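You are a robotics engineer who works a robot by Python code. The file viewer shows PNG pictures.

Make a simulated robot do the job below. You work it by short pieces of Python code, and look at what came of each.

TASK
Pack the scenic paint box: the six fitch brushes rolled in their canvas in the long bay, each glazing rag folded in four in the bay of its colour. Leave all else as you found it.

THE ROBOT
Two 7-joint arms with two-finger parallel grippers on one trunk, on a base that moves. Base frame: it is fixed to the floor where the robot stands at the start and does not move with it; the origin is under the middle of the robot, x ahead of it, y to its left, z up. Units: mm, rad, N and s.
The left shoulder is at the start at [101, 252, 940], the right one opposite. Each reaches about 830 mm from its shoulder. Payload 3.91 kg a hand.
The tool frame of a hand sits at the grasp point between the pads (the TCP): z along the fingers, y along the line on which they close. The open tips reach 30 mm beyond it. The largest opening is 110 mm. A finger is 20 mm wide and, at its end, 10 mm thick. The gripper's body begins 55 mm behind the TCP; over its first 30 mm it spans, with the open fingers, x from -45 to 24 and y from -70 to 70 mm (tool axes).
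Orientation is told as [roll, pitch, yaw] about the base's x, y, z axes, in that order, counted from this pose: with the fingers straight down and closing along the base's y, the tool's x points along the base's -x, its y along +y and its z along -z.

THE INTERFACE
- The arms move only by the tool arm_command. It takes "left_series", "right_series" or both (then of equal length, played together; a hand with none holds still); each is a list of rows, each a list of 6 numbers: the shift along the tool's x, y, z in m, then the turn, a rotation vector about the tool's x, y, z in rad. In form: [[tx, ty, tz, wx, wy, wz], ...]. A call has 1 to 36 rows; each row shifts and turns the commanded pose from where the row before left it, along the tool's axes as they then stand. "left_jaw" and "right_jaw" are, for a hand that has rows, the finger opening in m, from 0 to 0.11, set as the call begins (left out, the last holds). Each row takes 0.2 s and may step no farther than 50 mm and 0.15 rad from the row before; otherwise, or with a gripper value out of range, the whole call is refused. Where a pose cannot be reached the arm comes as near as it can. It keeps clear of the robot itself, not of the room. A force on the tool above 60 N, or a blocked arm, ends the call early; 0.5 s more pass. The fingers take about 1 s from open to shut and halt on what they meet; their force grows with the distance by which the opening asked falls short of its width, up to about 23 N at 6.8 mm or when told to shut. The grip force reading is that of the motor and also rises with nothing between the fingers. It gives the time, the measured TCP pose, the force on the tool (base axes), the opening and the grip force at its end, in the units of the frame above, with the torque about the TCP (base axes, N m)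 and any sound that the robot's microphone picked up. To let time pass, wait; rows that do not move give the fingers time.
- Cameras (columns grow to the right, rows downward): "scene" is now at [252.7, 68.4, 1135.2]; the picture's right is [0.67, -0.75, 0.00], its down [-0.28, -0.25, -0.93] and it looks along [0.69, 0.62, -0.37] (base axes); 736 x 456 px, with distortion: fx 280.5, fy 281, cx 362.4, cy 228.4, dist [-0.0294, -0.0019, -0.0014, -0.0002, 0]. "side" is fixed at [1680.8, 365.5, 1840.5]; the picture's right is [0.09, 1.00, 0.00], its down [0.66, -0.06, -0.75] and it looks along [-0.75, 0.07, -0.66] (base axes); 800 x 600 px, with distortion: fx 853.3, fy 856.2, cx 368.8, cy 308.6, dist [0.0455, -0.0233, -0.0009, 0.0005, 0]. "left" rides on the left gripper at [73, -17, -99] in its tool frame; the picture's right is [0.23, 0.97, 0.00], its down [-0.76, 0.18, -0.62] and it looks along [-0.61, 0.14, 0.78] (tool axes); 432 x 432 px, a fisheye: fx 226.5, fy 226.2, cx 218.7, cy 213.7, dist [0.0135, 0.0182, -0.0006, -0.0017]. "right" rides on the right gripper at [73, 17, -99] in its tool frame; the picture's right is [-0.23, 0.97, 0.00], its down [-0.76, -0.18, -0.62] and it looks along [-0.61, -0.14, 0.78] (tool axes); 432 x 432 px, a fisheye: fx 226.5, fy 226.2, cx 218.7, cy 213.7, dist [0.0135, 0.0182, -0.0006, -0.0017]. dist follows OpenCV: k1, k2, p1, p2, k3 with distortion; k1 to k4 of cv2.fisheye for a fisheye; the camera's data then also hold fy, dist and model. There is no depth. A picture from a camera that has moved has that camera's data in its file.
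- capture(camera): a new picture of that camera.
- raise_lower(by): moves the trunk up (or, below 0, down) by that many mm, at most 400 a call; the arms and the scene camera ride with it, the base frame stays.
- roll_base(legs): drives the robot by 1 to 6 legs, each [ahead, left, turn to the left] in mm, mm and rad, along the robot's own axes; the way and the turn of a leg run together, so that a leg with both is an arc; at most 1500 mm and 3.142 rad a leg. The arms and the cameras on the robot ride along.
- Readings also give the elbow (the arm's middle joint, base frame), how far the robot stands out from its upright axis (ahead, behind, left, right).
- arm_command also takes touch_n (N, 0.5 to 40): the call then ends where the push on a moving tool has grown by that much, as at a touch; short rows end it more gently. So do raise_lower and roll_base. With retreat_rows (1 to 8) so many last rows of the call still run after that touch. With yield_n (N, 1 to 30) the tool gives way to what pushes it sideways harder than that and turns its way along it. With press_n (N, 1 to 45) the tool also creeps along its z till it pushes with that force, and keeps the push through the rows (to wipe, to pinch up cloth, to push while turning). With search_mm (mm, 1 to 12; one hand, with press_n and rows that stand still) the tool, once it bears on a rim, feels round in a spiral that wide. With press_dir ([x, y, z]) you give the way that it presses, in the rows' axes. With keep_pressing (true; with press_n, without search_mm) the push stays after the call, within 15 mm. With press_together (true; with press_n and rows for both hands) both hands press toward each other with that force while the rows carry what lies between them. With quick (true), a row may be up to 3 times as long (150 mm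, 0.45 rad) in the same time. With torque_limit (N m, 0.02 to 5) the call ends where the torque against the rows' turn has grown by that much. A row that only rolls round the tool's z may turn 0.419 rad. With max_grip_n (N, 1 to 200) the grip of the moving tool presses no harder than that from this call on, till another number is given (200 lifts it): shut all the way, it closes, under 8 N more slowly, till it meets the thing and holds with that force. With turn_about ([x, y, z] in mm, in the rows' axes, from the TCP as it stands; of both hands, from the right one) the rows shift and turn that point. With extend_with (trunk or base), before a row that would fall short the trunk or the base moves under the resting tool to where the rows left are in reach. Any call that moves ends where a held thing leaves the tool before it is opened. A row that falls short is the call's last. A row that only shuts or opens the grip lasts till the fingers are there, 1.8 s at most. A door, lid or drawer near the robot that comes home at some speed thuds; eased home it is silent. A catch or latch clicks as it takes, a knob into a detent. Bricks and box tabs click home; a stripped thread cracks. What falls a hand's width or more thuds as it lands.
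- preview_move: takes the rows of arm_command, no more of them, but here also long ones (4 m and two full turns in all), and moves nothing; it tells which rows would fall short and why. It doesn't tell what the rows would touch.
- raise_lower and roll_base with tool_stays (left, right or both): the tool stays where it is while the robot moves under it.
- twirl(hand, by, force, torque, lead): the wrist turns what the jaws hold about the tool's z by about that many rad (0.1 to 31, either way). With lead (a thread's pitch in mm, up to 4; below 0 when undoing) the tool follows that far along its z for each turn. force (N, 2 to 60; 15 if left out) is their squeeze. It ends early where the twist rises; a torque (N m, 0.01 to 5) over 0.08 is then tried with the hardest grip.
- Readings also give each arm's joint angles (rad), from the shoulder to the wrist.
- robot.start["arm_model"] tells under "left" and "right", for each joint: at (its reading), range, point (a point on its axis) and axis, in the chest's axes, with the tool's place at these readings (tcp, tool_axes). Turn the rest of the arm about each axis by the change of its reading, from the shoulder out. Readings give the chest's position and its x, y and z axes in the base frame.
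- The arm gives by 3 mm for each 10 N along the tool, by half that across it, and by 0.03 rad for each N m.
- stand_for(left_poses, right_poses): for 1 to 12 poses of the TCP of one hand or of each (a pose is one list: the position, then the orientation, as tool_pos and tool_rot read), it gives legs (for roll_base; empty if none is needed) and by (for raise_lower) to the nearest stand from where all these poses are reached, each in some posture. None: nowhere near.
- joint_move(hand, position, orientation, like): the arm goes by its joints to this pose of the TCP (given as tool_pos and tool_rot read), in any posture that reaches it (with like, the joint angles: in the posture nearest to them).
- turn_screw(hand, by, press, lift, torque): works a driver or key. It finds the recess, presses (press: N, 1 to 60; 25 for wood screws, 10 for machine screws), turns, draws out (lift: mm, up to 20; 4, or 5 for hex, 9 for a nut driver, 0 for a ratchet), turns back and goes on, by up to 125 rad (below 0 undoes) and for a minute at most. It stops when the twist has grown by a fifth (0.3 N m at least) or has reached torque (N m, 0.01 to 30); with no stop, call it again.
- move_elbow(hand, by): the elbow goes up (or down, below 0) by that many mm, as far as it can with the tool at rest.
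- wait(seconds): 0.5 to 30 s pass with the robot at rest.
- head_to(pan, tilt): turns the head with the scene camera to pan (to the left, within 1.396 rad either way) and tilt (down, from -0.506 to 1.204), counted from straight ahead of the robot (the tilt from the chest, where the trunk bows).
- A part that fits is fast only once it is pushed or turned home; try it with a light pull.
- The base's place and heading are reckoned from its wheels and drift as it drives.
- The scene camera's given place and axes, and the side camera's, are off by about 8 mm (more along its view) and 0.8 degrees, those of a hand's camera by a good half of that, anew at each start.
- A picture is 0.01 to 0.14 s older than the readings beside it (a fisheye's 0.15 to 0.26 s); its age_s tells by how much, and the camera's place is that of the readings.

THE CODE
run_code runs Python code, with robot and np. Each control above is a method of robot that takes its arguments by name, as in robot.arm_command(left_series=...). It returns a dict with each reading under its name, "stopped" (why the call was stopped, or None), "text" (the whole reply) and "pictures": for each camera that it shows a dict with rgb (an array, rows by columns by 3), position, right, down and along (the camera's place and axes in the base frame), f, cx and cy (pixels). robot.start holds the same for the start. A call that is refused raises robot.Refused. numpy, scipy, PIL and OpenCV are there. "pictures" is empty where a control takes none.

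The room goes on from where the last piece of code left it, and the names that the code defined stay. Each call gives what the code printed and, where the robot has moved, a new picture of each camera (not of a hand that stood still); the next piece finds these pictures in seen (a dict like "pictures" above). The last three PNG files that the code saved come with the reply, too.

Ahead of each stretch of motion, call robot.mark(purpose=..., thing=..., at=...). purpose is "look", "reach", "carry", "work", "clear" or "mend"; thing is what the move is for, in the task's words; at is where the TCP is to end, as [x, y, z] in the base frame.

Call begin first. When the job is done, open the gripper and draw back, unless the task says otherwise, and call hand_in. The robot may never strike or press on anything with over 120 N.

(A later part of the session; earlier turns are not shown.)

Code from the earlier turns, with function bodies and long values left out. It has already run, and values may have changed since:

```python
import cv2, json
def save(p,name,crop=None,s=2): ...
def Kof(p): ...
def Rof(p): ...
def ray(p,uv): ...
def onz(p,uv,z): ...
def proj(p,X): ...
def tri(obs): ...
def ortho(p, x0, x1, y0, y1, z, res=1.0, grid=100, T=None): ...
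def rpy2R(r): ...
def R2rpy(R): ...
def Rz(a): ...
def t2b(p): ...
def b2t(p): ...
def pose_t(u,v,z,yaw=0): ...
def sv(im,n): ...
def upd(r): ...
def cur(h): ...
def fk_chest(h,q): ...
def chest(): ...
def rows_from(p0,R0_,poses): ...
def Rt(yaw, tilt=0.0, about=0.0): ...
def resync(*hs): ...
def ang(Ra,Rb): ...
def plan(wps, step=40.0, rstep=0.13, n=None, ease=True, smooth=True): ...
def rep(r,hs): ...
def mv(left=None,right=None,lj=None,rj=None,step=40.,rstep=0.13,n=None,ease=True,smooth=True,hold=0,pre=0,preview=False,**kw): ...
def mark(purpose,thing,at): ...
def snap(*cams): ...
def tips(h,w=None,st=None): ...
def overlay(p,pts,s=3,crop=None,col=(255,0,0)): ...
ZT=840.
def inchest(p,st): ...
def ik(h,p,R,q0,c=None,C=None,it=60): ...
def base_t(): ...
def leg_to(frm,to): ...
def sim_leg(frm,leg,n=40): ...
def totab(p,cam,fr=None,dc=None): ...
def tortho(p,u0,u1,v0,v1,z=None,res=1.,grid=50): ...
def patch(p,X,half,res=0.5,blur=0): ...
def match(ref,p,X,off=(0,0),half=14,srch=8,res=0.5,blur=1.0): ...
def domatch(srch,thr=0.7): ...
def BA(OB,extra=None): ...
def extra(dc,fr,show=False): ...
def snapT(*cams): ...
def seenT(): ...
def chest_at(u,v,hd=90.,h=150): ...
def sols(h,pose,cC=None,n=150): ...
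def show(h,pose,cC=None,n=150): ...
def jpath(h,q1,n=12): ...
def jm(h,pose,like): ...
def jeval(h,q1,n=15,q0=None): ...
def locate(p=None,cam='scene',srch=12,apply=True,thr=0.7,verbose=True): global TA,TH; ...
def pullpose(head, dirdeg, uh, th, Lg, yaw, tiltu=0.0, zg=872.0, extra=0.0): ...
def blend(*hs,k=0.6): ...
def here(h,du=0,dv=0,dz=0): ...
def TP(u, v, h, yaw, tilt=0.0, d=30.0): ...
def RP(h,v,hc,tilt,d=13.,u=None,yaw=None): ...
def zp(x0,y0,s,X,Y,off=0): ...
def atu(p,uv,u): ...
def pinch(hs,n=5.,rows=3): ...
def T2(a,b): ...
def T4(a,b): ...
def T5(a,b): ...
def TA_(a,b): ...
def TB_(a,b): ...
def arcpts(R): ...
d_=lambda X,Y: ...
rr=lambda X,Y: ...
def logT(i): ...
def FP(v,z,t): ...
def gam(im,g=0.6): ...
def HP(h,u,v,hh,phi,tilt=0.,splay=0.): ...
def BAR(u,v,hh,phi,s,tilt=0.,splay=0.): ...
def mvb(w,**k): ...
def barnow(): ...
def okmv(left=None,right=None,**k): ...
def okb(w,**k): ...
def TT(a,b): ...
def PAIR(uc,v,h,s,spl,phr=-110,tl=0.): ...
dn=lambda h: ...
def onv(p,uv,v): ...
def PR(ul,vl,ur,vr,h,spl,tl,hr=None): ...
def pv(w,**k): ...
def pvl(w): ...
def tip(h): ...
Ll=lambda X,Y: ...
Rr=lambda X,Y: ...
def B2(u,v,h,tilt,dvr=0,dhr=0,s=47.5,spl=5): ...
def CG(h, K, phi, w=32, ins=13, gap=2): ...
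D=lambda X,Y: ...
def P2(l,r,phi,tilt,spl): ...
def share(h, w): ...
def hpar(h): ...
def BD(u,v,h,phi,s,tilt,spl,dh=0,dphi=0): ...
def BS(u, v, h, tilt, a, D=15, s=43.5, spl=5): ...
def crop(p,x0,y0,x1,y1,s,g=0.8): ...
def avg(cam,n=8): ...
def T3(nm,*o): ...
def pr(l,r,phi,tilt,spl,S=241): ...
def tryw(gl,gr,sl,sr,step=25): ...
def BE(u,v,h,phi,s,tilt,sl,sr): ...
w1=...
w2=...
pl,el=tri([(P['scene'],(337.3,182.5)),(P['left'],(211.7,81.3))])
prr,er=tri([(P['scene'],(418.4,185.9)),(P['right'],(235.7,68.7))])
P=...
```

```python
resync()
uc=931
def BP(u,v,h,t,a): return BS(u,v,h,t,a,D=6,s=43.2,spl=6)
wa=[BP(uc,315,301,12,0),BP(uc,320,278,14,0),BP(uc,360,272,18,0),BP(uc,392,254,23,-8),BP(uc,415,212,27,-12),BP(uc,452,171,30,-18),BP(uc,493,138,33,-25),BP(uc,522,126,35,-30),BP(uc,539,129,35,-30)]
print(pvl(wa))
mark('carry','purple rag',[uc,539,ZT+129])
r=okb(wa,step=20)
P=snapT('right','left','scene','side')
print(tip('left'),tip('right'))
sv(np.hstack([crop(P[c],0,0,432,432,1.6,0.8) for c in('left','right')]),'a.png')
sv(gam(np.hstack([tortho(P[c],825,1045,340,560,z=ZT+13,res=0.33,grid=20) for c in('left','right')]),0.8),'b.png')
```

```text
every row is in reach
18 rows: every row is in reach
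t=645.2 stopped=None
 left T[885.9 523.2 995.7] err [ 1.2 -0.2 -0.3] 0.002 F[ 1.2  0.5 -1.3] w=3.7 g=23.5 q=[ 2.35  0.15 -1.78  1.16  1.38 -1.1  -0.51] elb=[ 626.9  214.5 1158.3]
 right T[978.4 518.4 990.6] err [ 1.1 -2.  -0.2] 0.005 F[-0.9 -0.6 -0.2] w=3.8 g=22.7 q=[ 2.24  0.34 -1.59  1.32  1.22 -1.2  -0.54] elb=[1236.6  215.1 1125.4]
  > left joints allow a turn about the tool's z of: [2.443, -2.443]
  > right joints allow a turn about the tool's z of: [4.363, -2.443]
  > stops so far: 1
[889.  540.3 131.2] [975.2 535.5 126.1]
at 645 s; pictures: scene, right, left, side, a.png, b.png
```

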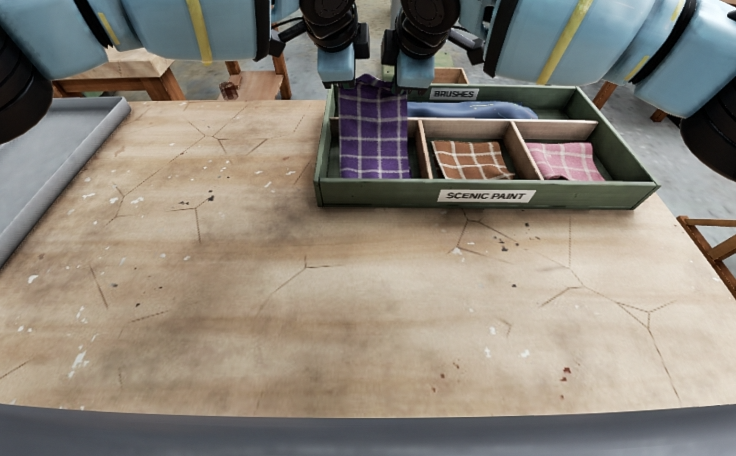

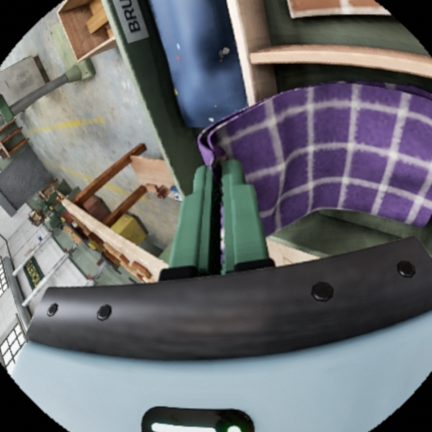

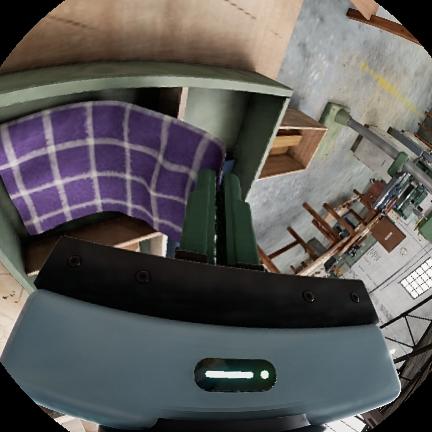

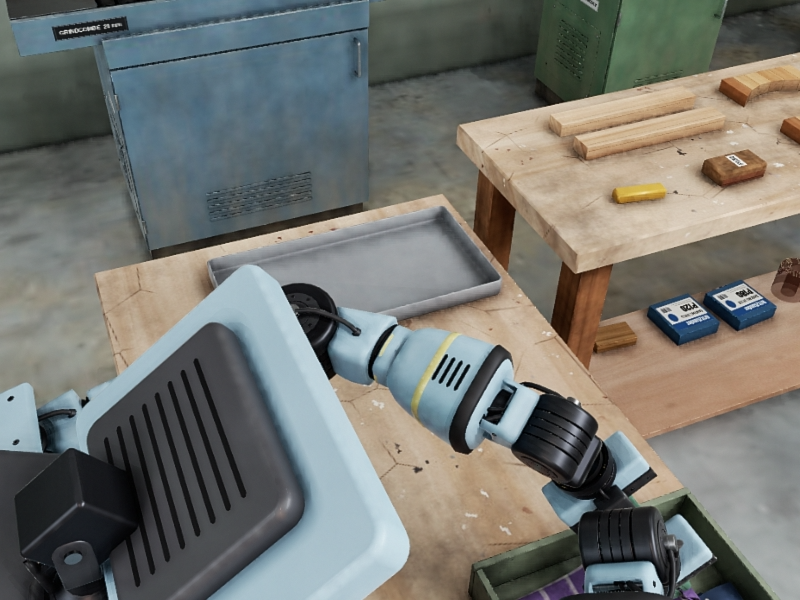

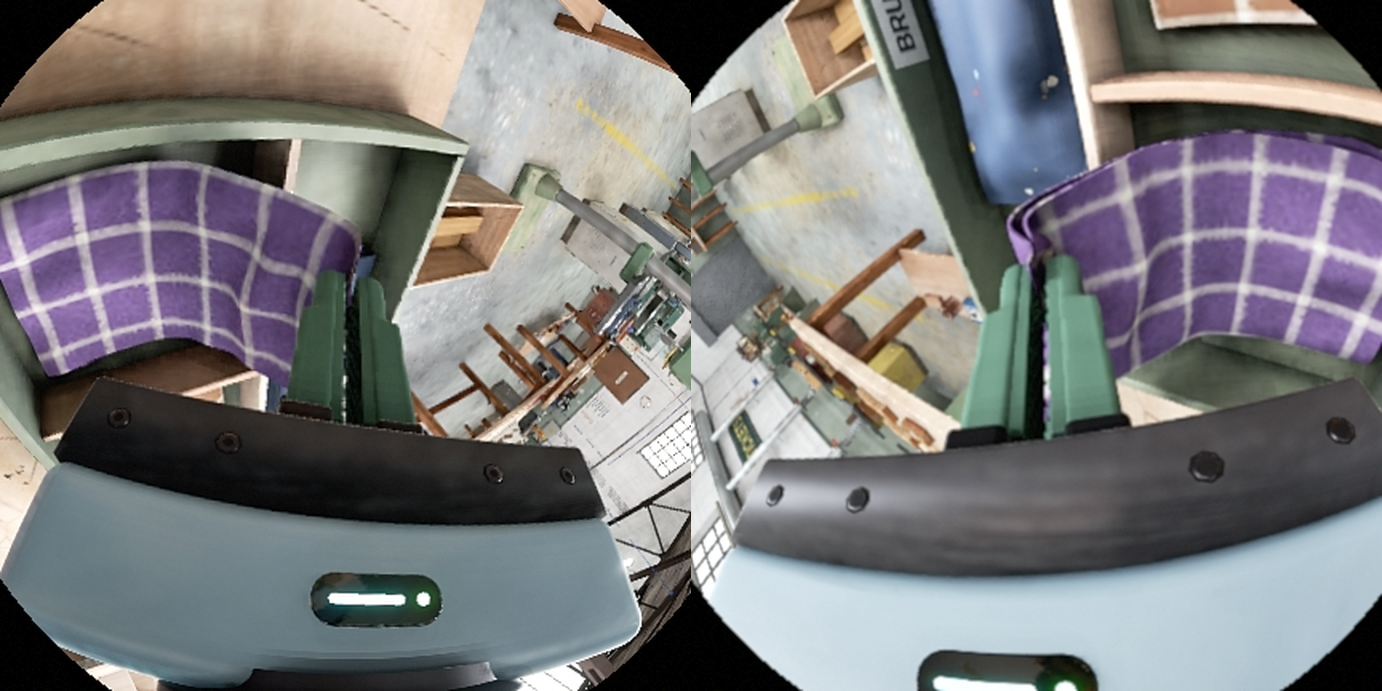

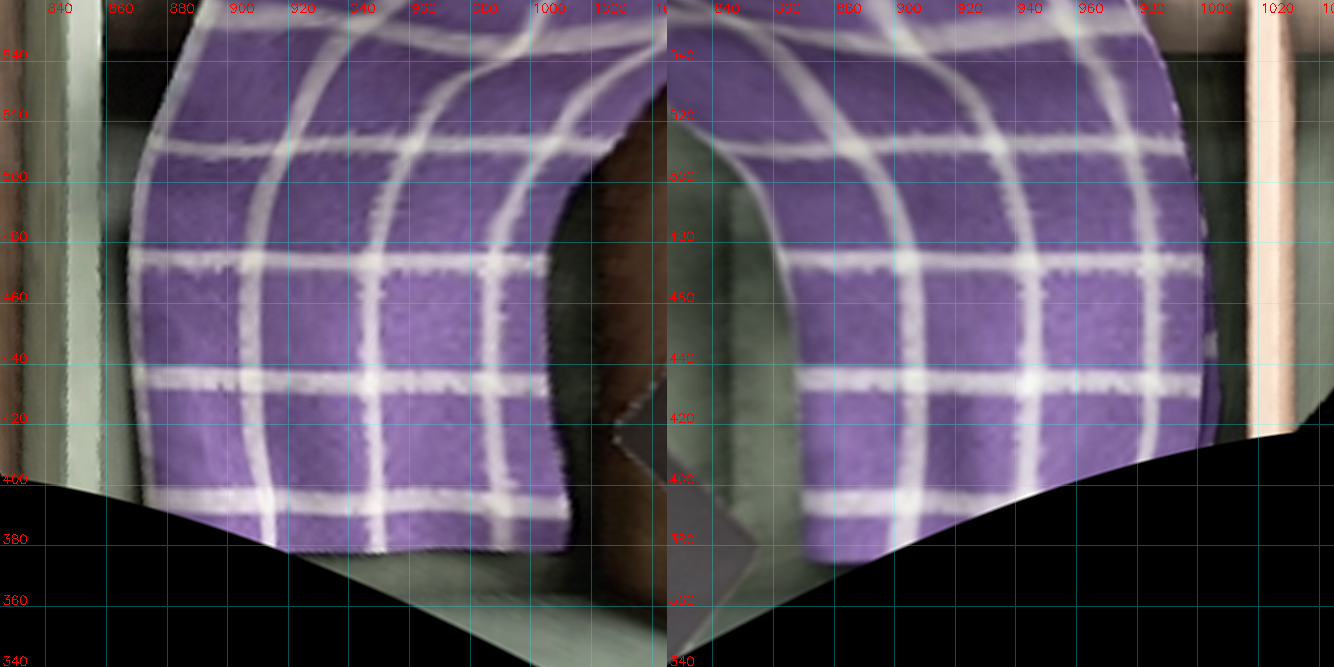

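```python
wb=[BP(uc,533,100,34,-5),BP(uc,497,99,31,15),BP(uc,456,84,27,40),BP(uc,429,63,23,60),BP(uc,415,46,21,70)]
print(pvl(wb))
mark('work','purple rag',[uc,415,ZT+46])
r=okb(wb,step=14)
P=snapT('right','left','scene')
print(tip('left'),tip('right'))
sv(np.hstack([crop(P[c],90,70,350,290,2.7,0.7) for c in('left','right')]),'a.png')
sv(gam(np.hstack([tortho(P[c],825,1045,340,560,z=ZT+15,res=0.33,grid=20) for c in('left','right')]),0.8),'b.png')
```

```text
every row is in reach
13 rows: every row is in reach
t=648.3 stopped=None
 left T[883.9 402.2 915.9] err [-0.8  0.7  1. ] 0.007 F[ 1.1 -0.2 -0.5] w=3.7 g=22.5 q=[ 2.31  0.28 -1.82  1.59  1.43 -1.17 -0.24] elb=[ 585.7  211.9 1145.3]
 right T[978.3 406.6 913.5] err [ 0.9 -0.5  0.7] 0.006 F[-1.6  0.3 -0.1] w=3.8 g=23.4 q=[ 2.17  0.46 -1.64  1.68  1.31 -1.3  -0.31] elb=[1272.8  204.6 1101.8]
  > left joints allow a turn about the tool's z of: [2.793, -2.618]
  > right joints allow a turn about the tool's z of: [3.84, -2.618]
  > stops so far: 1
[887.2 412.8  48. ] [975.  417.2  45.6]
at 648 s; pictures: scene, right, left, side, a.png, b.png
```

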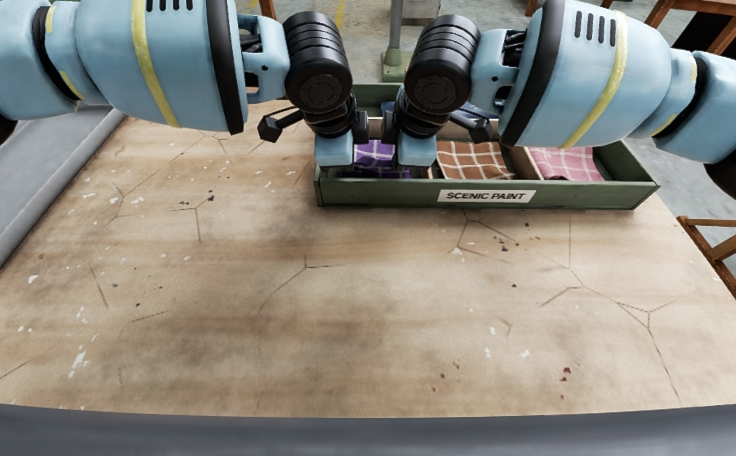

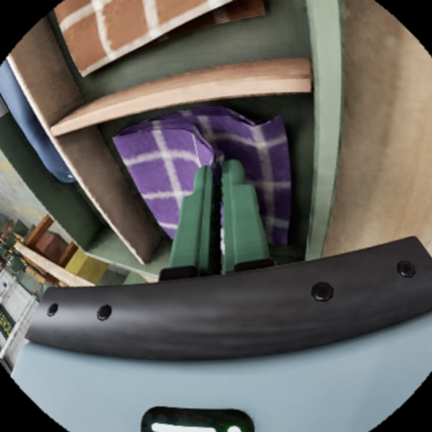

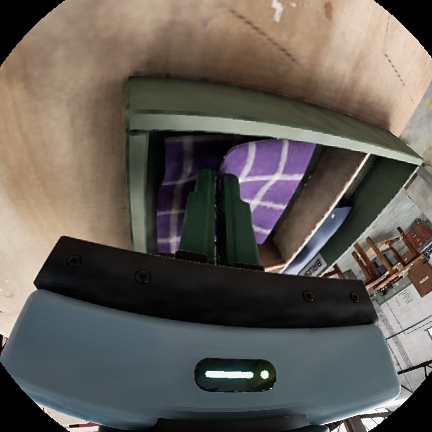

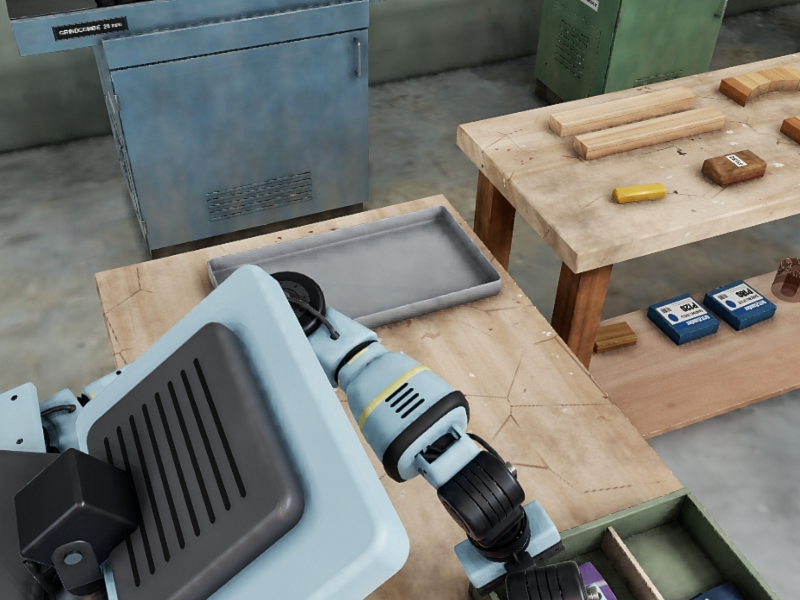

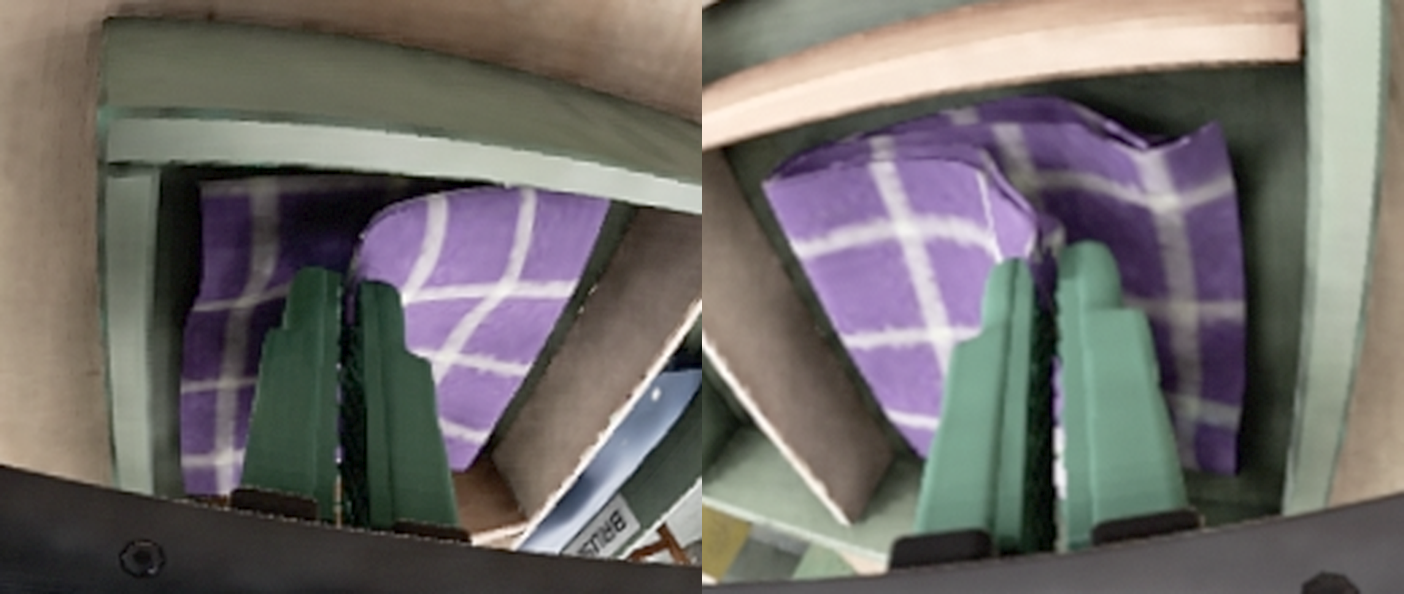

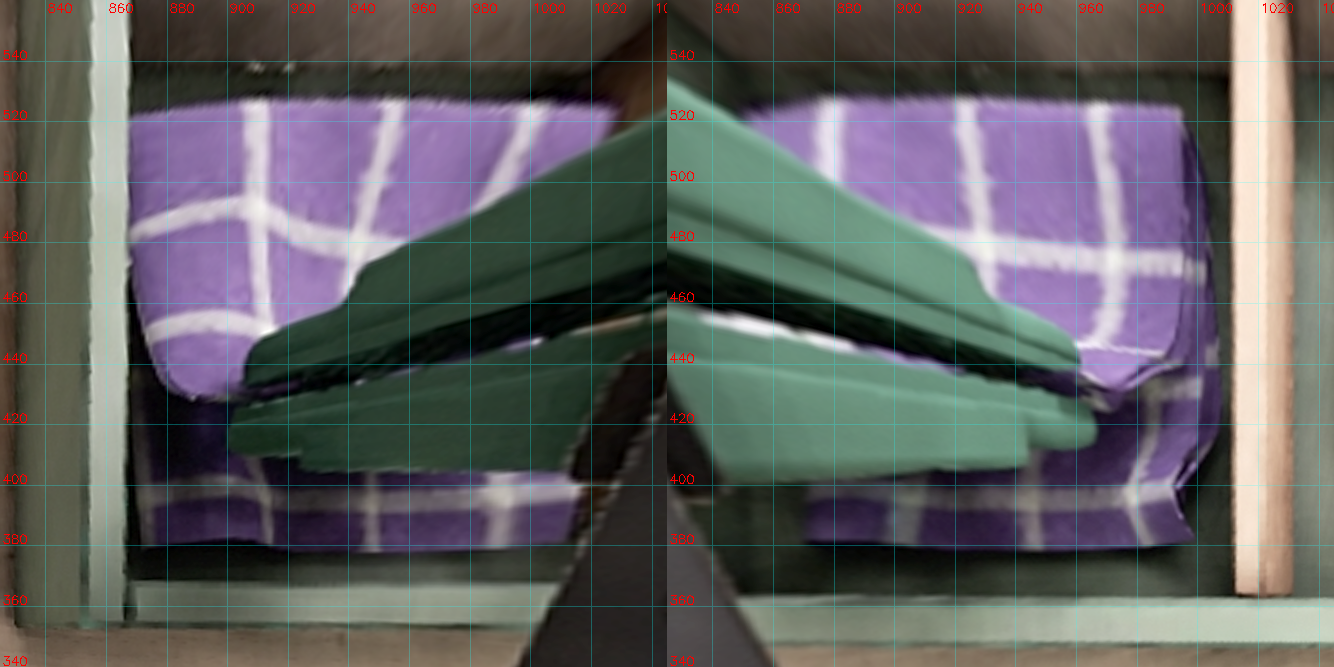

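```python
mark('work','purple rag',[uc+1,410,ZT+32])
r=okb([BP(uc+0.5,410.5,37,20,78),BP(uc+1,410,32,19,82)],n=3)
print(tip('left'),tip('right'))
mark('clear','purple rag',[uc+1,372,ZT+135])
wc=[BP(uc+1,406,45,19,90),BP(uc+1,391,88,19,90),BP(uc+1,372,135,19,90)]
r=okb(wc,step=20,pre=2,lj=32,rj=32)
P=snapT('right','left','scene')
sv(np.hstack([crop(P[c],110,50,350,260,2.9,0.7) for c in('left','right')]),'a.png')
sv(gam(np.hstack([tortho(P[c],825,1045,340,560,z=ZT+18,res=0.33,grid=20) for c in('left','right')]),0.8),'b.png')
sv(crop(P['scene'],300,80,670,220,3.6,0.7),'c.png')
```

```text
3 rows: every row is in reach
t=649.3 stopped=None
 left T[887.4 396.4 901.1] err [ 1.8 -0.9  0.5] 0.005 F[ 1.4 -0.  -0.8] w=3.7 g=23.3 q=[ 2.29  0.28 -1.82  1.58  1.44 -1.18 -0.24] elb=[ 589.9  214.1 1137.1]
 right T[979.9 402.5 900.8] err [ 1.6 -0.7  1. ] 0.003 F[-0.9 -0.5  0.7] w=3.8 g=23.1 q=[ 2.15  0.46 -1.64  1.67  1.32 -1.3  -0.33] elb=[1277.9  205.3 1093.3]
  > left joints allow a turn about the tool's z of: [2.618, -2.618]
  > right joints allow a turn about the tool's z of: [3.84, -2.618]
  > stops so far: 1
[890.6 406.2  32.9] [976.8 412.2  32.6]
7 rows: every row is in reach
t=652.0 stopped=None
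 left T[ 884.5  357.8 1004.5] err [-1.2 -1.5  1.3] 0.004 F[0.1 0.3 0.5] w=32.7 g=0.0 q=[ 2.45  0.32 -1.71  1.7   1.59 -1.33 -0.21] elb=[ 572.4  196.6 1194.9]
 right T[ 979.6  364.3 1003.3] err [ 1.3 -1.   0.1] 0.003 F[ 0.3 -0.4  0.7] w=31.7 g=0.1 q=[ 2.3   0.5  -1.53  1.79  1.48 -1.47 -0.27] elb=[1285.8  194.1 1147.8]
  > left joints allow a turn about the tool's z of: [2.793, -2.618]
  > right joints allow a turn about the tool's z of: [3.316, -2.618]
  > stops so far: 1
at 652 s; pictures: scene, right, left, side, a.png, b.png, c.png
```

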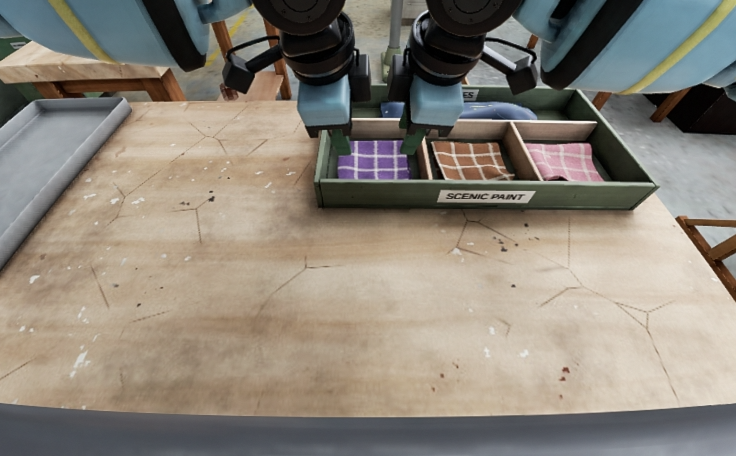

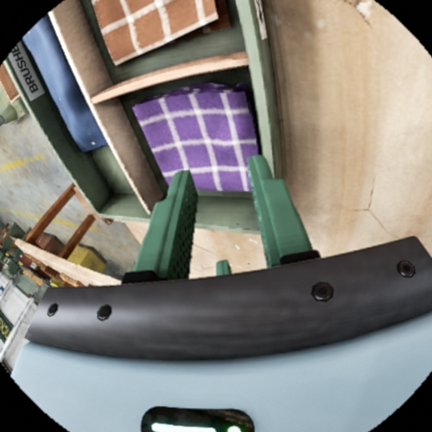

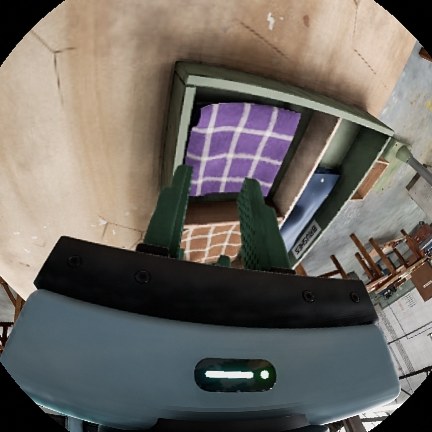

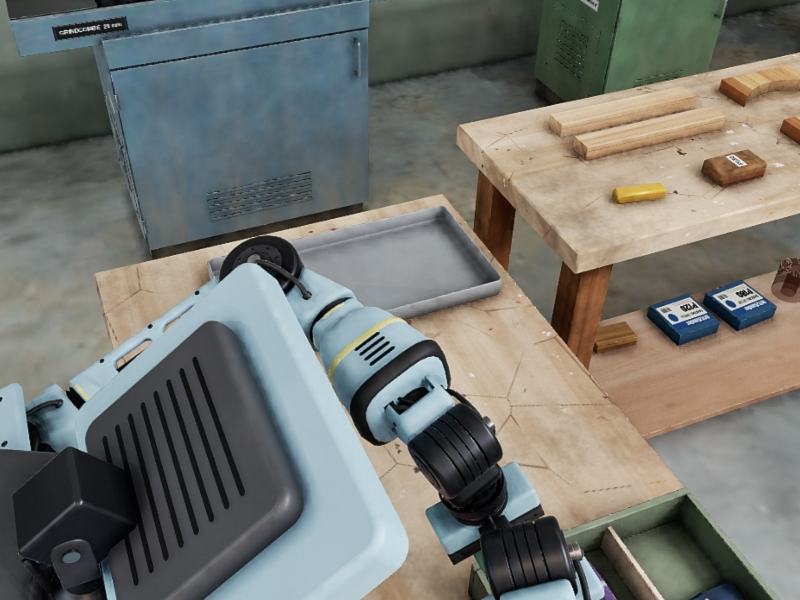

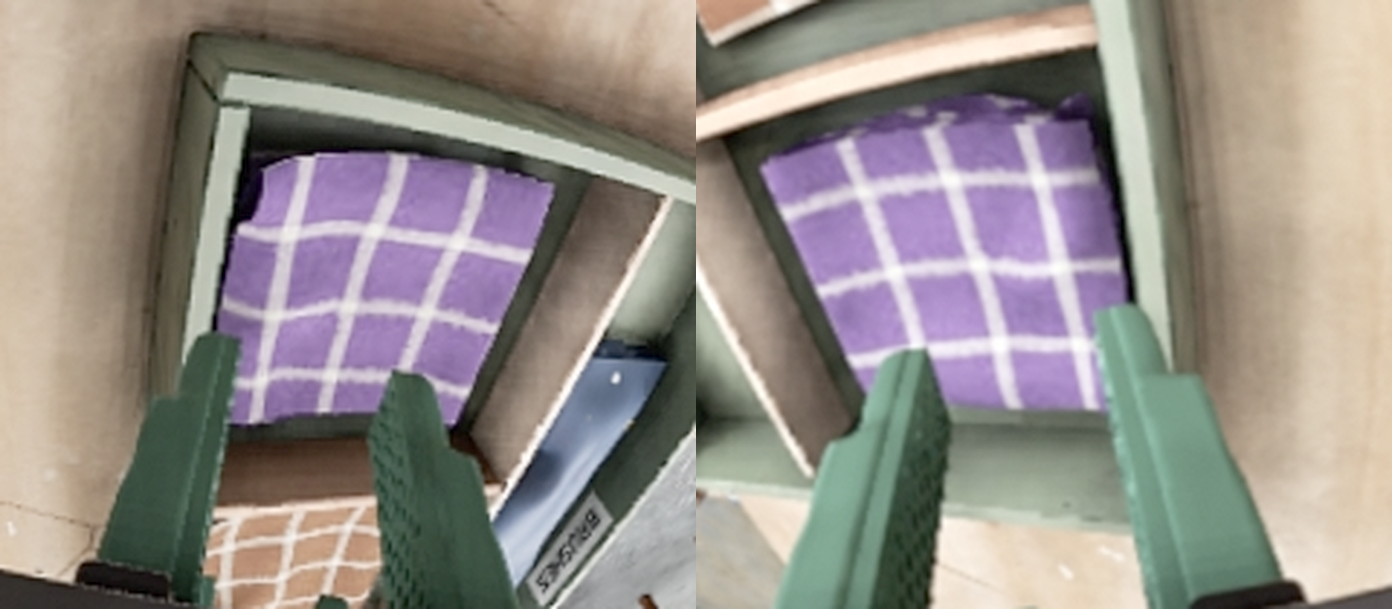

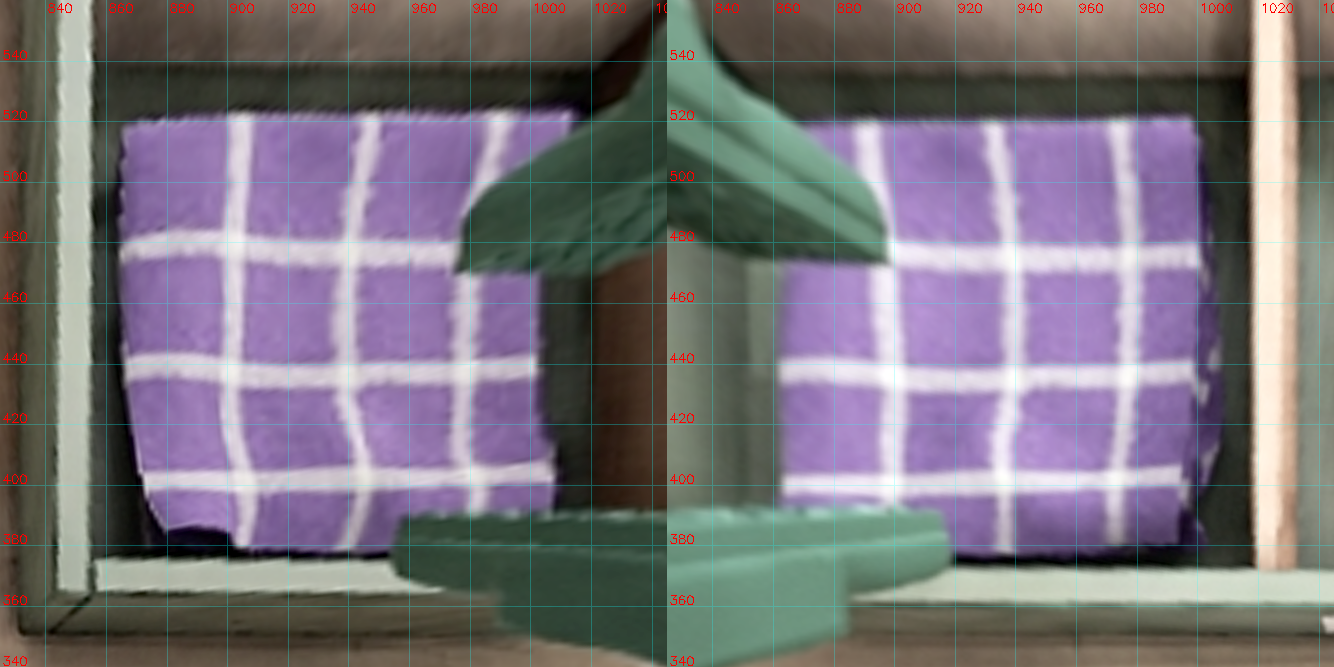

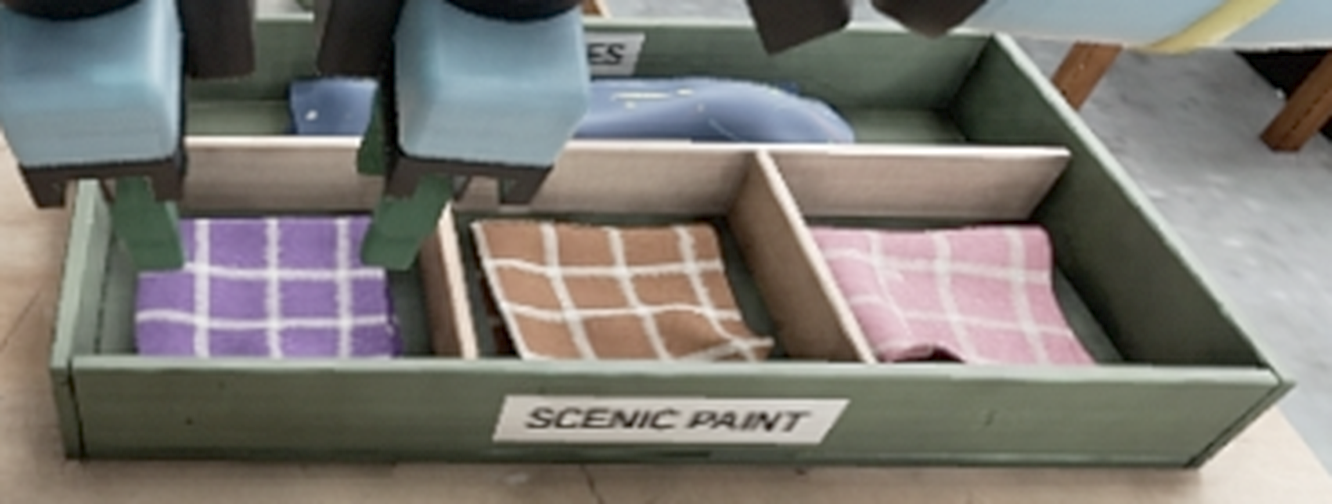

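```python
L=[HP('left',820,330,160,0,14,6),HP('left',720,265,170,0,8,6)]
R=[HP('right',1030,332,160,0,14,6),HP('right',1100,265,170,0,8,6)]
mark('clear','scenic paint box',[1100,265,ZT+170])
r=okmv(L,R,lj=80,rj=80,step=35)
P={c:avg(c,6) for c in('scene','side','right','left')}
sv(crop(P['scene'],300,70,680,220,3.7,0.75),'a.png')
sv(crop(P['side'],440,460,800,600,3.6,0.75),'b.png')
sv(crop(P['right'],0,0,432,432,2.2,0.8),'c.png')
```

```text
7 rows: every row is in reach
t=653.8 stopped=None
 left T[ 716.7  259.2 1039.6] err [-0.2 -1.7  0.1] 0.007 F[ 0.4 -0.5  0.6] w=79.6 g=0.0 q=[ 2.56  0.86 -1.65  2.09  1.87 -1.51 -0.35] elb=[ 418.8  105.8 1185.5]
 right T[1102.4  257.7 1040.6] err [-0.7 -3.2  1.1] 0.003 F[0.2 0.3 1.1] w=80.0 g=0.2 q=[ 2.38  0.91 -1.43  2.12  1.81 -1.64 -0.33] elb=[1401.4  115.5 1154.3]
  > left joints allow a turn about the tool's z of: [2.618, -3.491]
  > right joints allow a turn about the tool's z of: [3.316, -2.618]
  > stops so far: 1
at 654 s; pictures: scene, right, left, side, a.png, b.png, c.png
```

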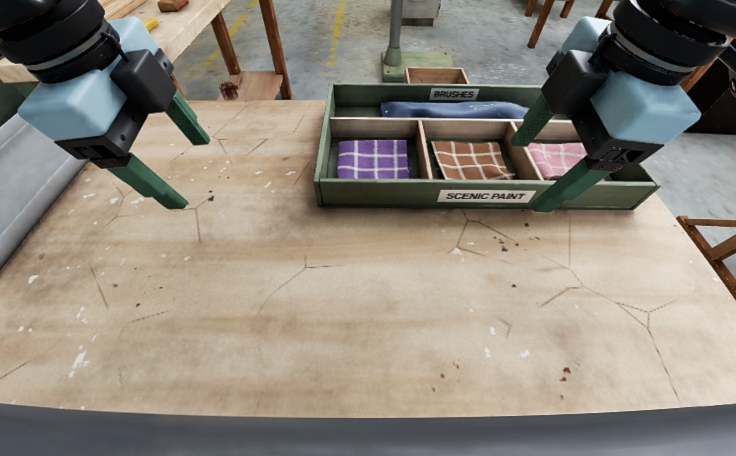

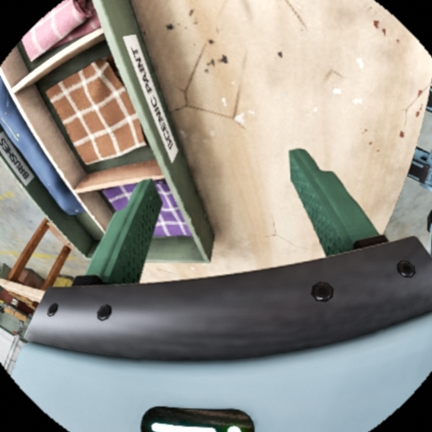

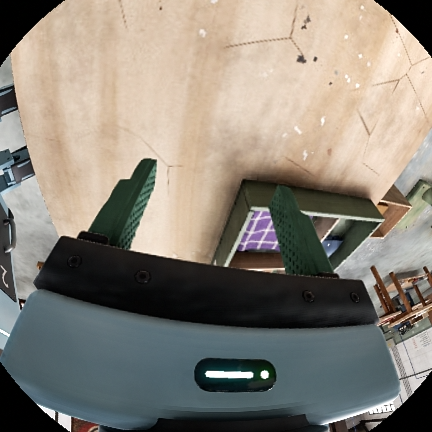

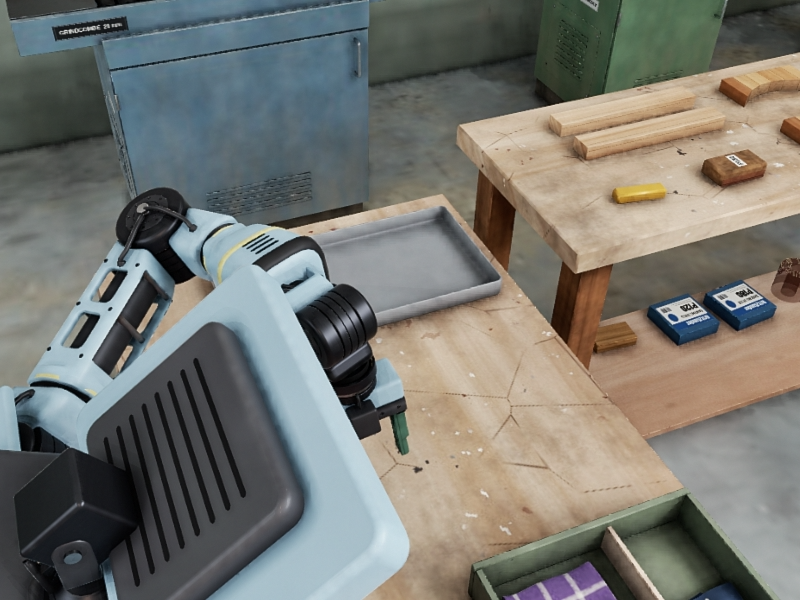

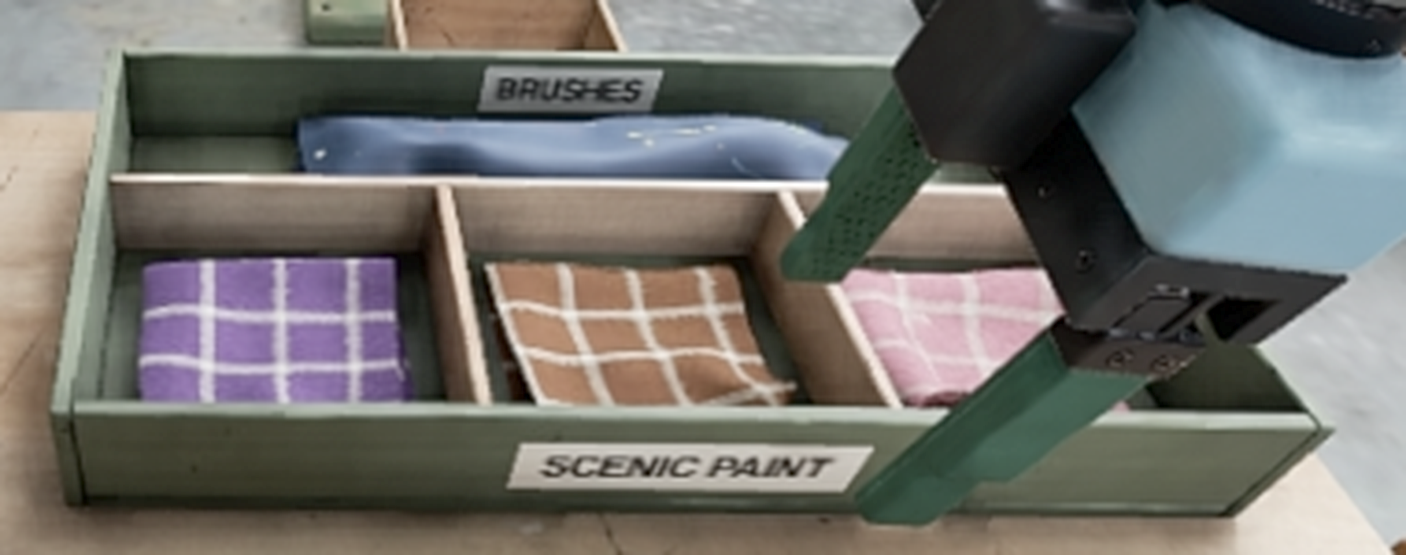

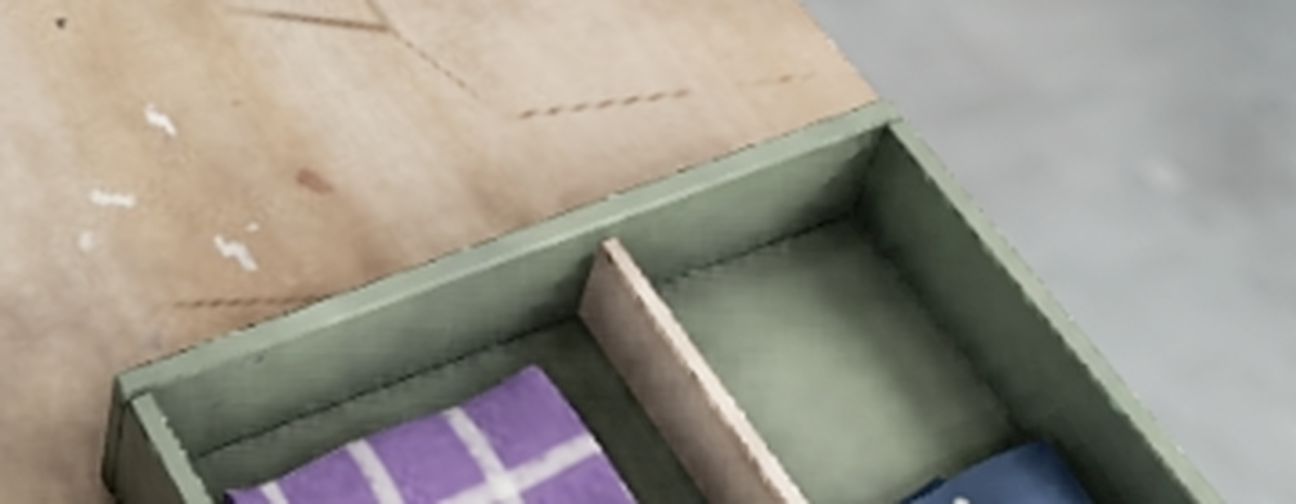

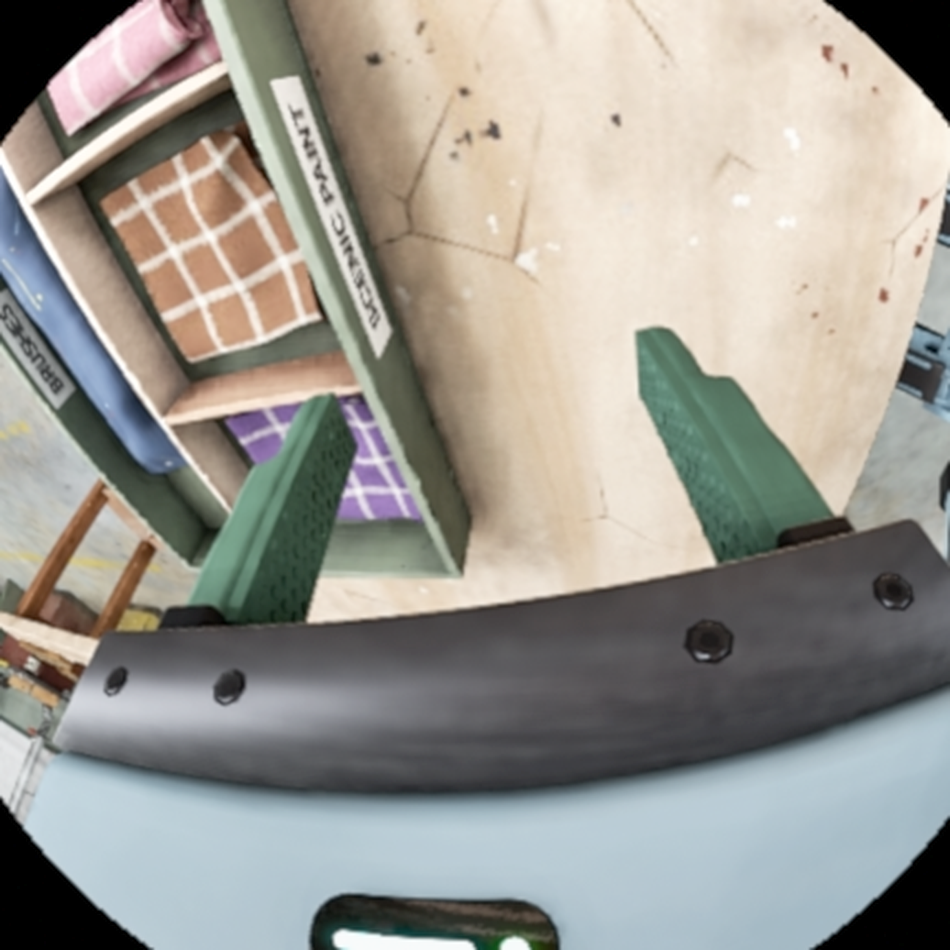

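```python
s0=robot.start['pictures']['side']['rgb'];s1=P['side']['rgb']
sv(np.hstack([s0[150:600,100:800],s1[150:600,100:800]]),'a.png')
def m(x0,y0,x1,y1):
    g0=cv2.cvtColor(s0,cv2.COLOR_RGB2GRAY);g1=cv2.cvtColor(s1,cv2.COLOR_RGB2GRAY)
    res=cv2.matchTemplate(g1[y0-8:y1+8,x0-8:x1+8],g0[y0:y1,x0:x1],cv2.TM_CCOEFF_NORMED)
    _,v,_,l=cv2.minMaxLoc(res);return round(v,2),(l[0]-8,l[1]-8)
import cv2
print('tray far-left',m(420,198,465,230),'tray far-right',m(485,262,510,298),'box corner',m(655,482,715,520),'box divider',m(590,515,640,555))
```

```text
tray far-left (0.99, (0, 0)) tray far-right (0.98, (0, 0)) box corner (0.99, (0, 0)) box divider (0.96, (0, 0))
at 654 s; pictures: a.png
```

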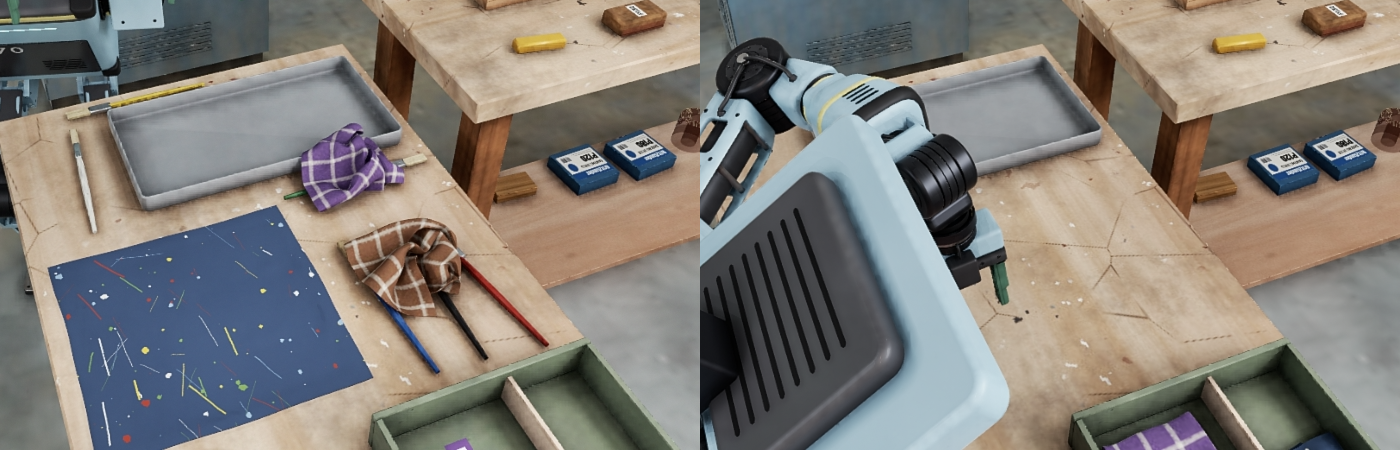

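Request:
hand_in()

```text
Handed in.
```

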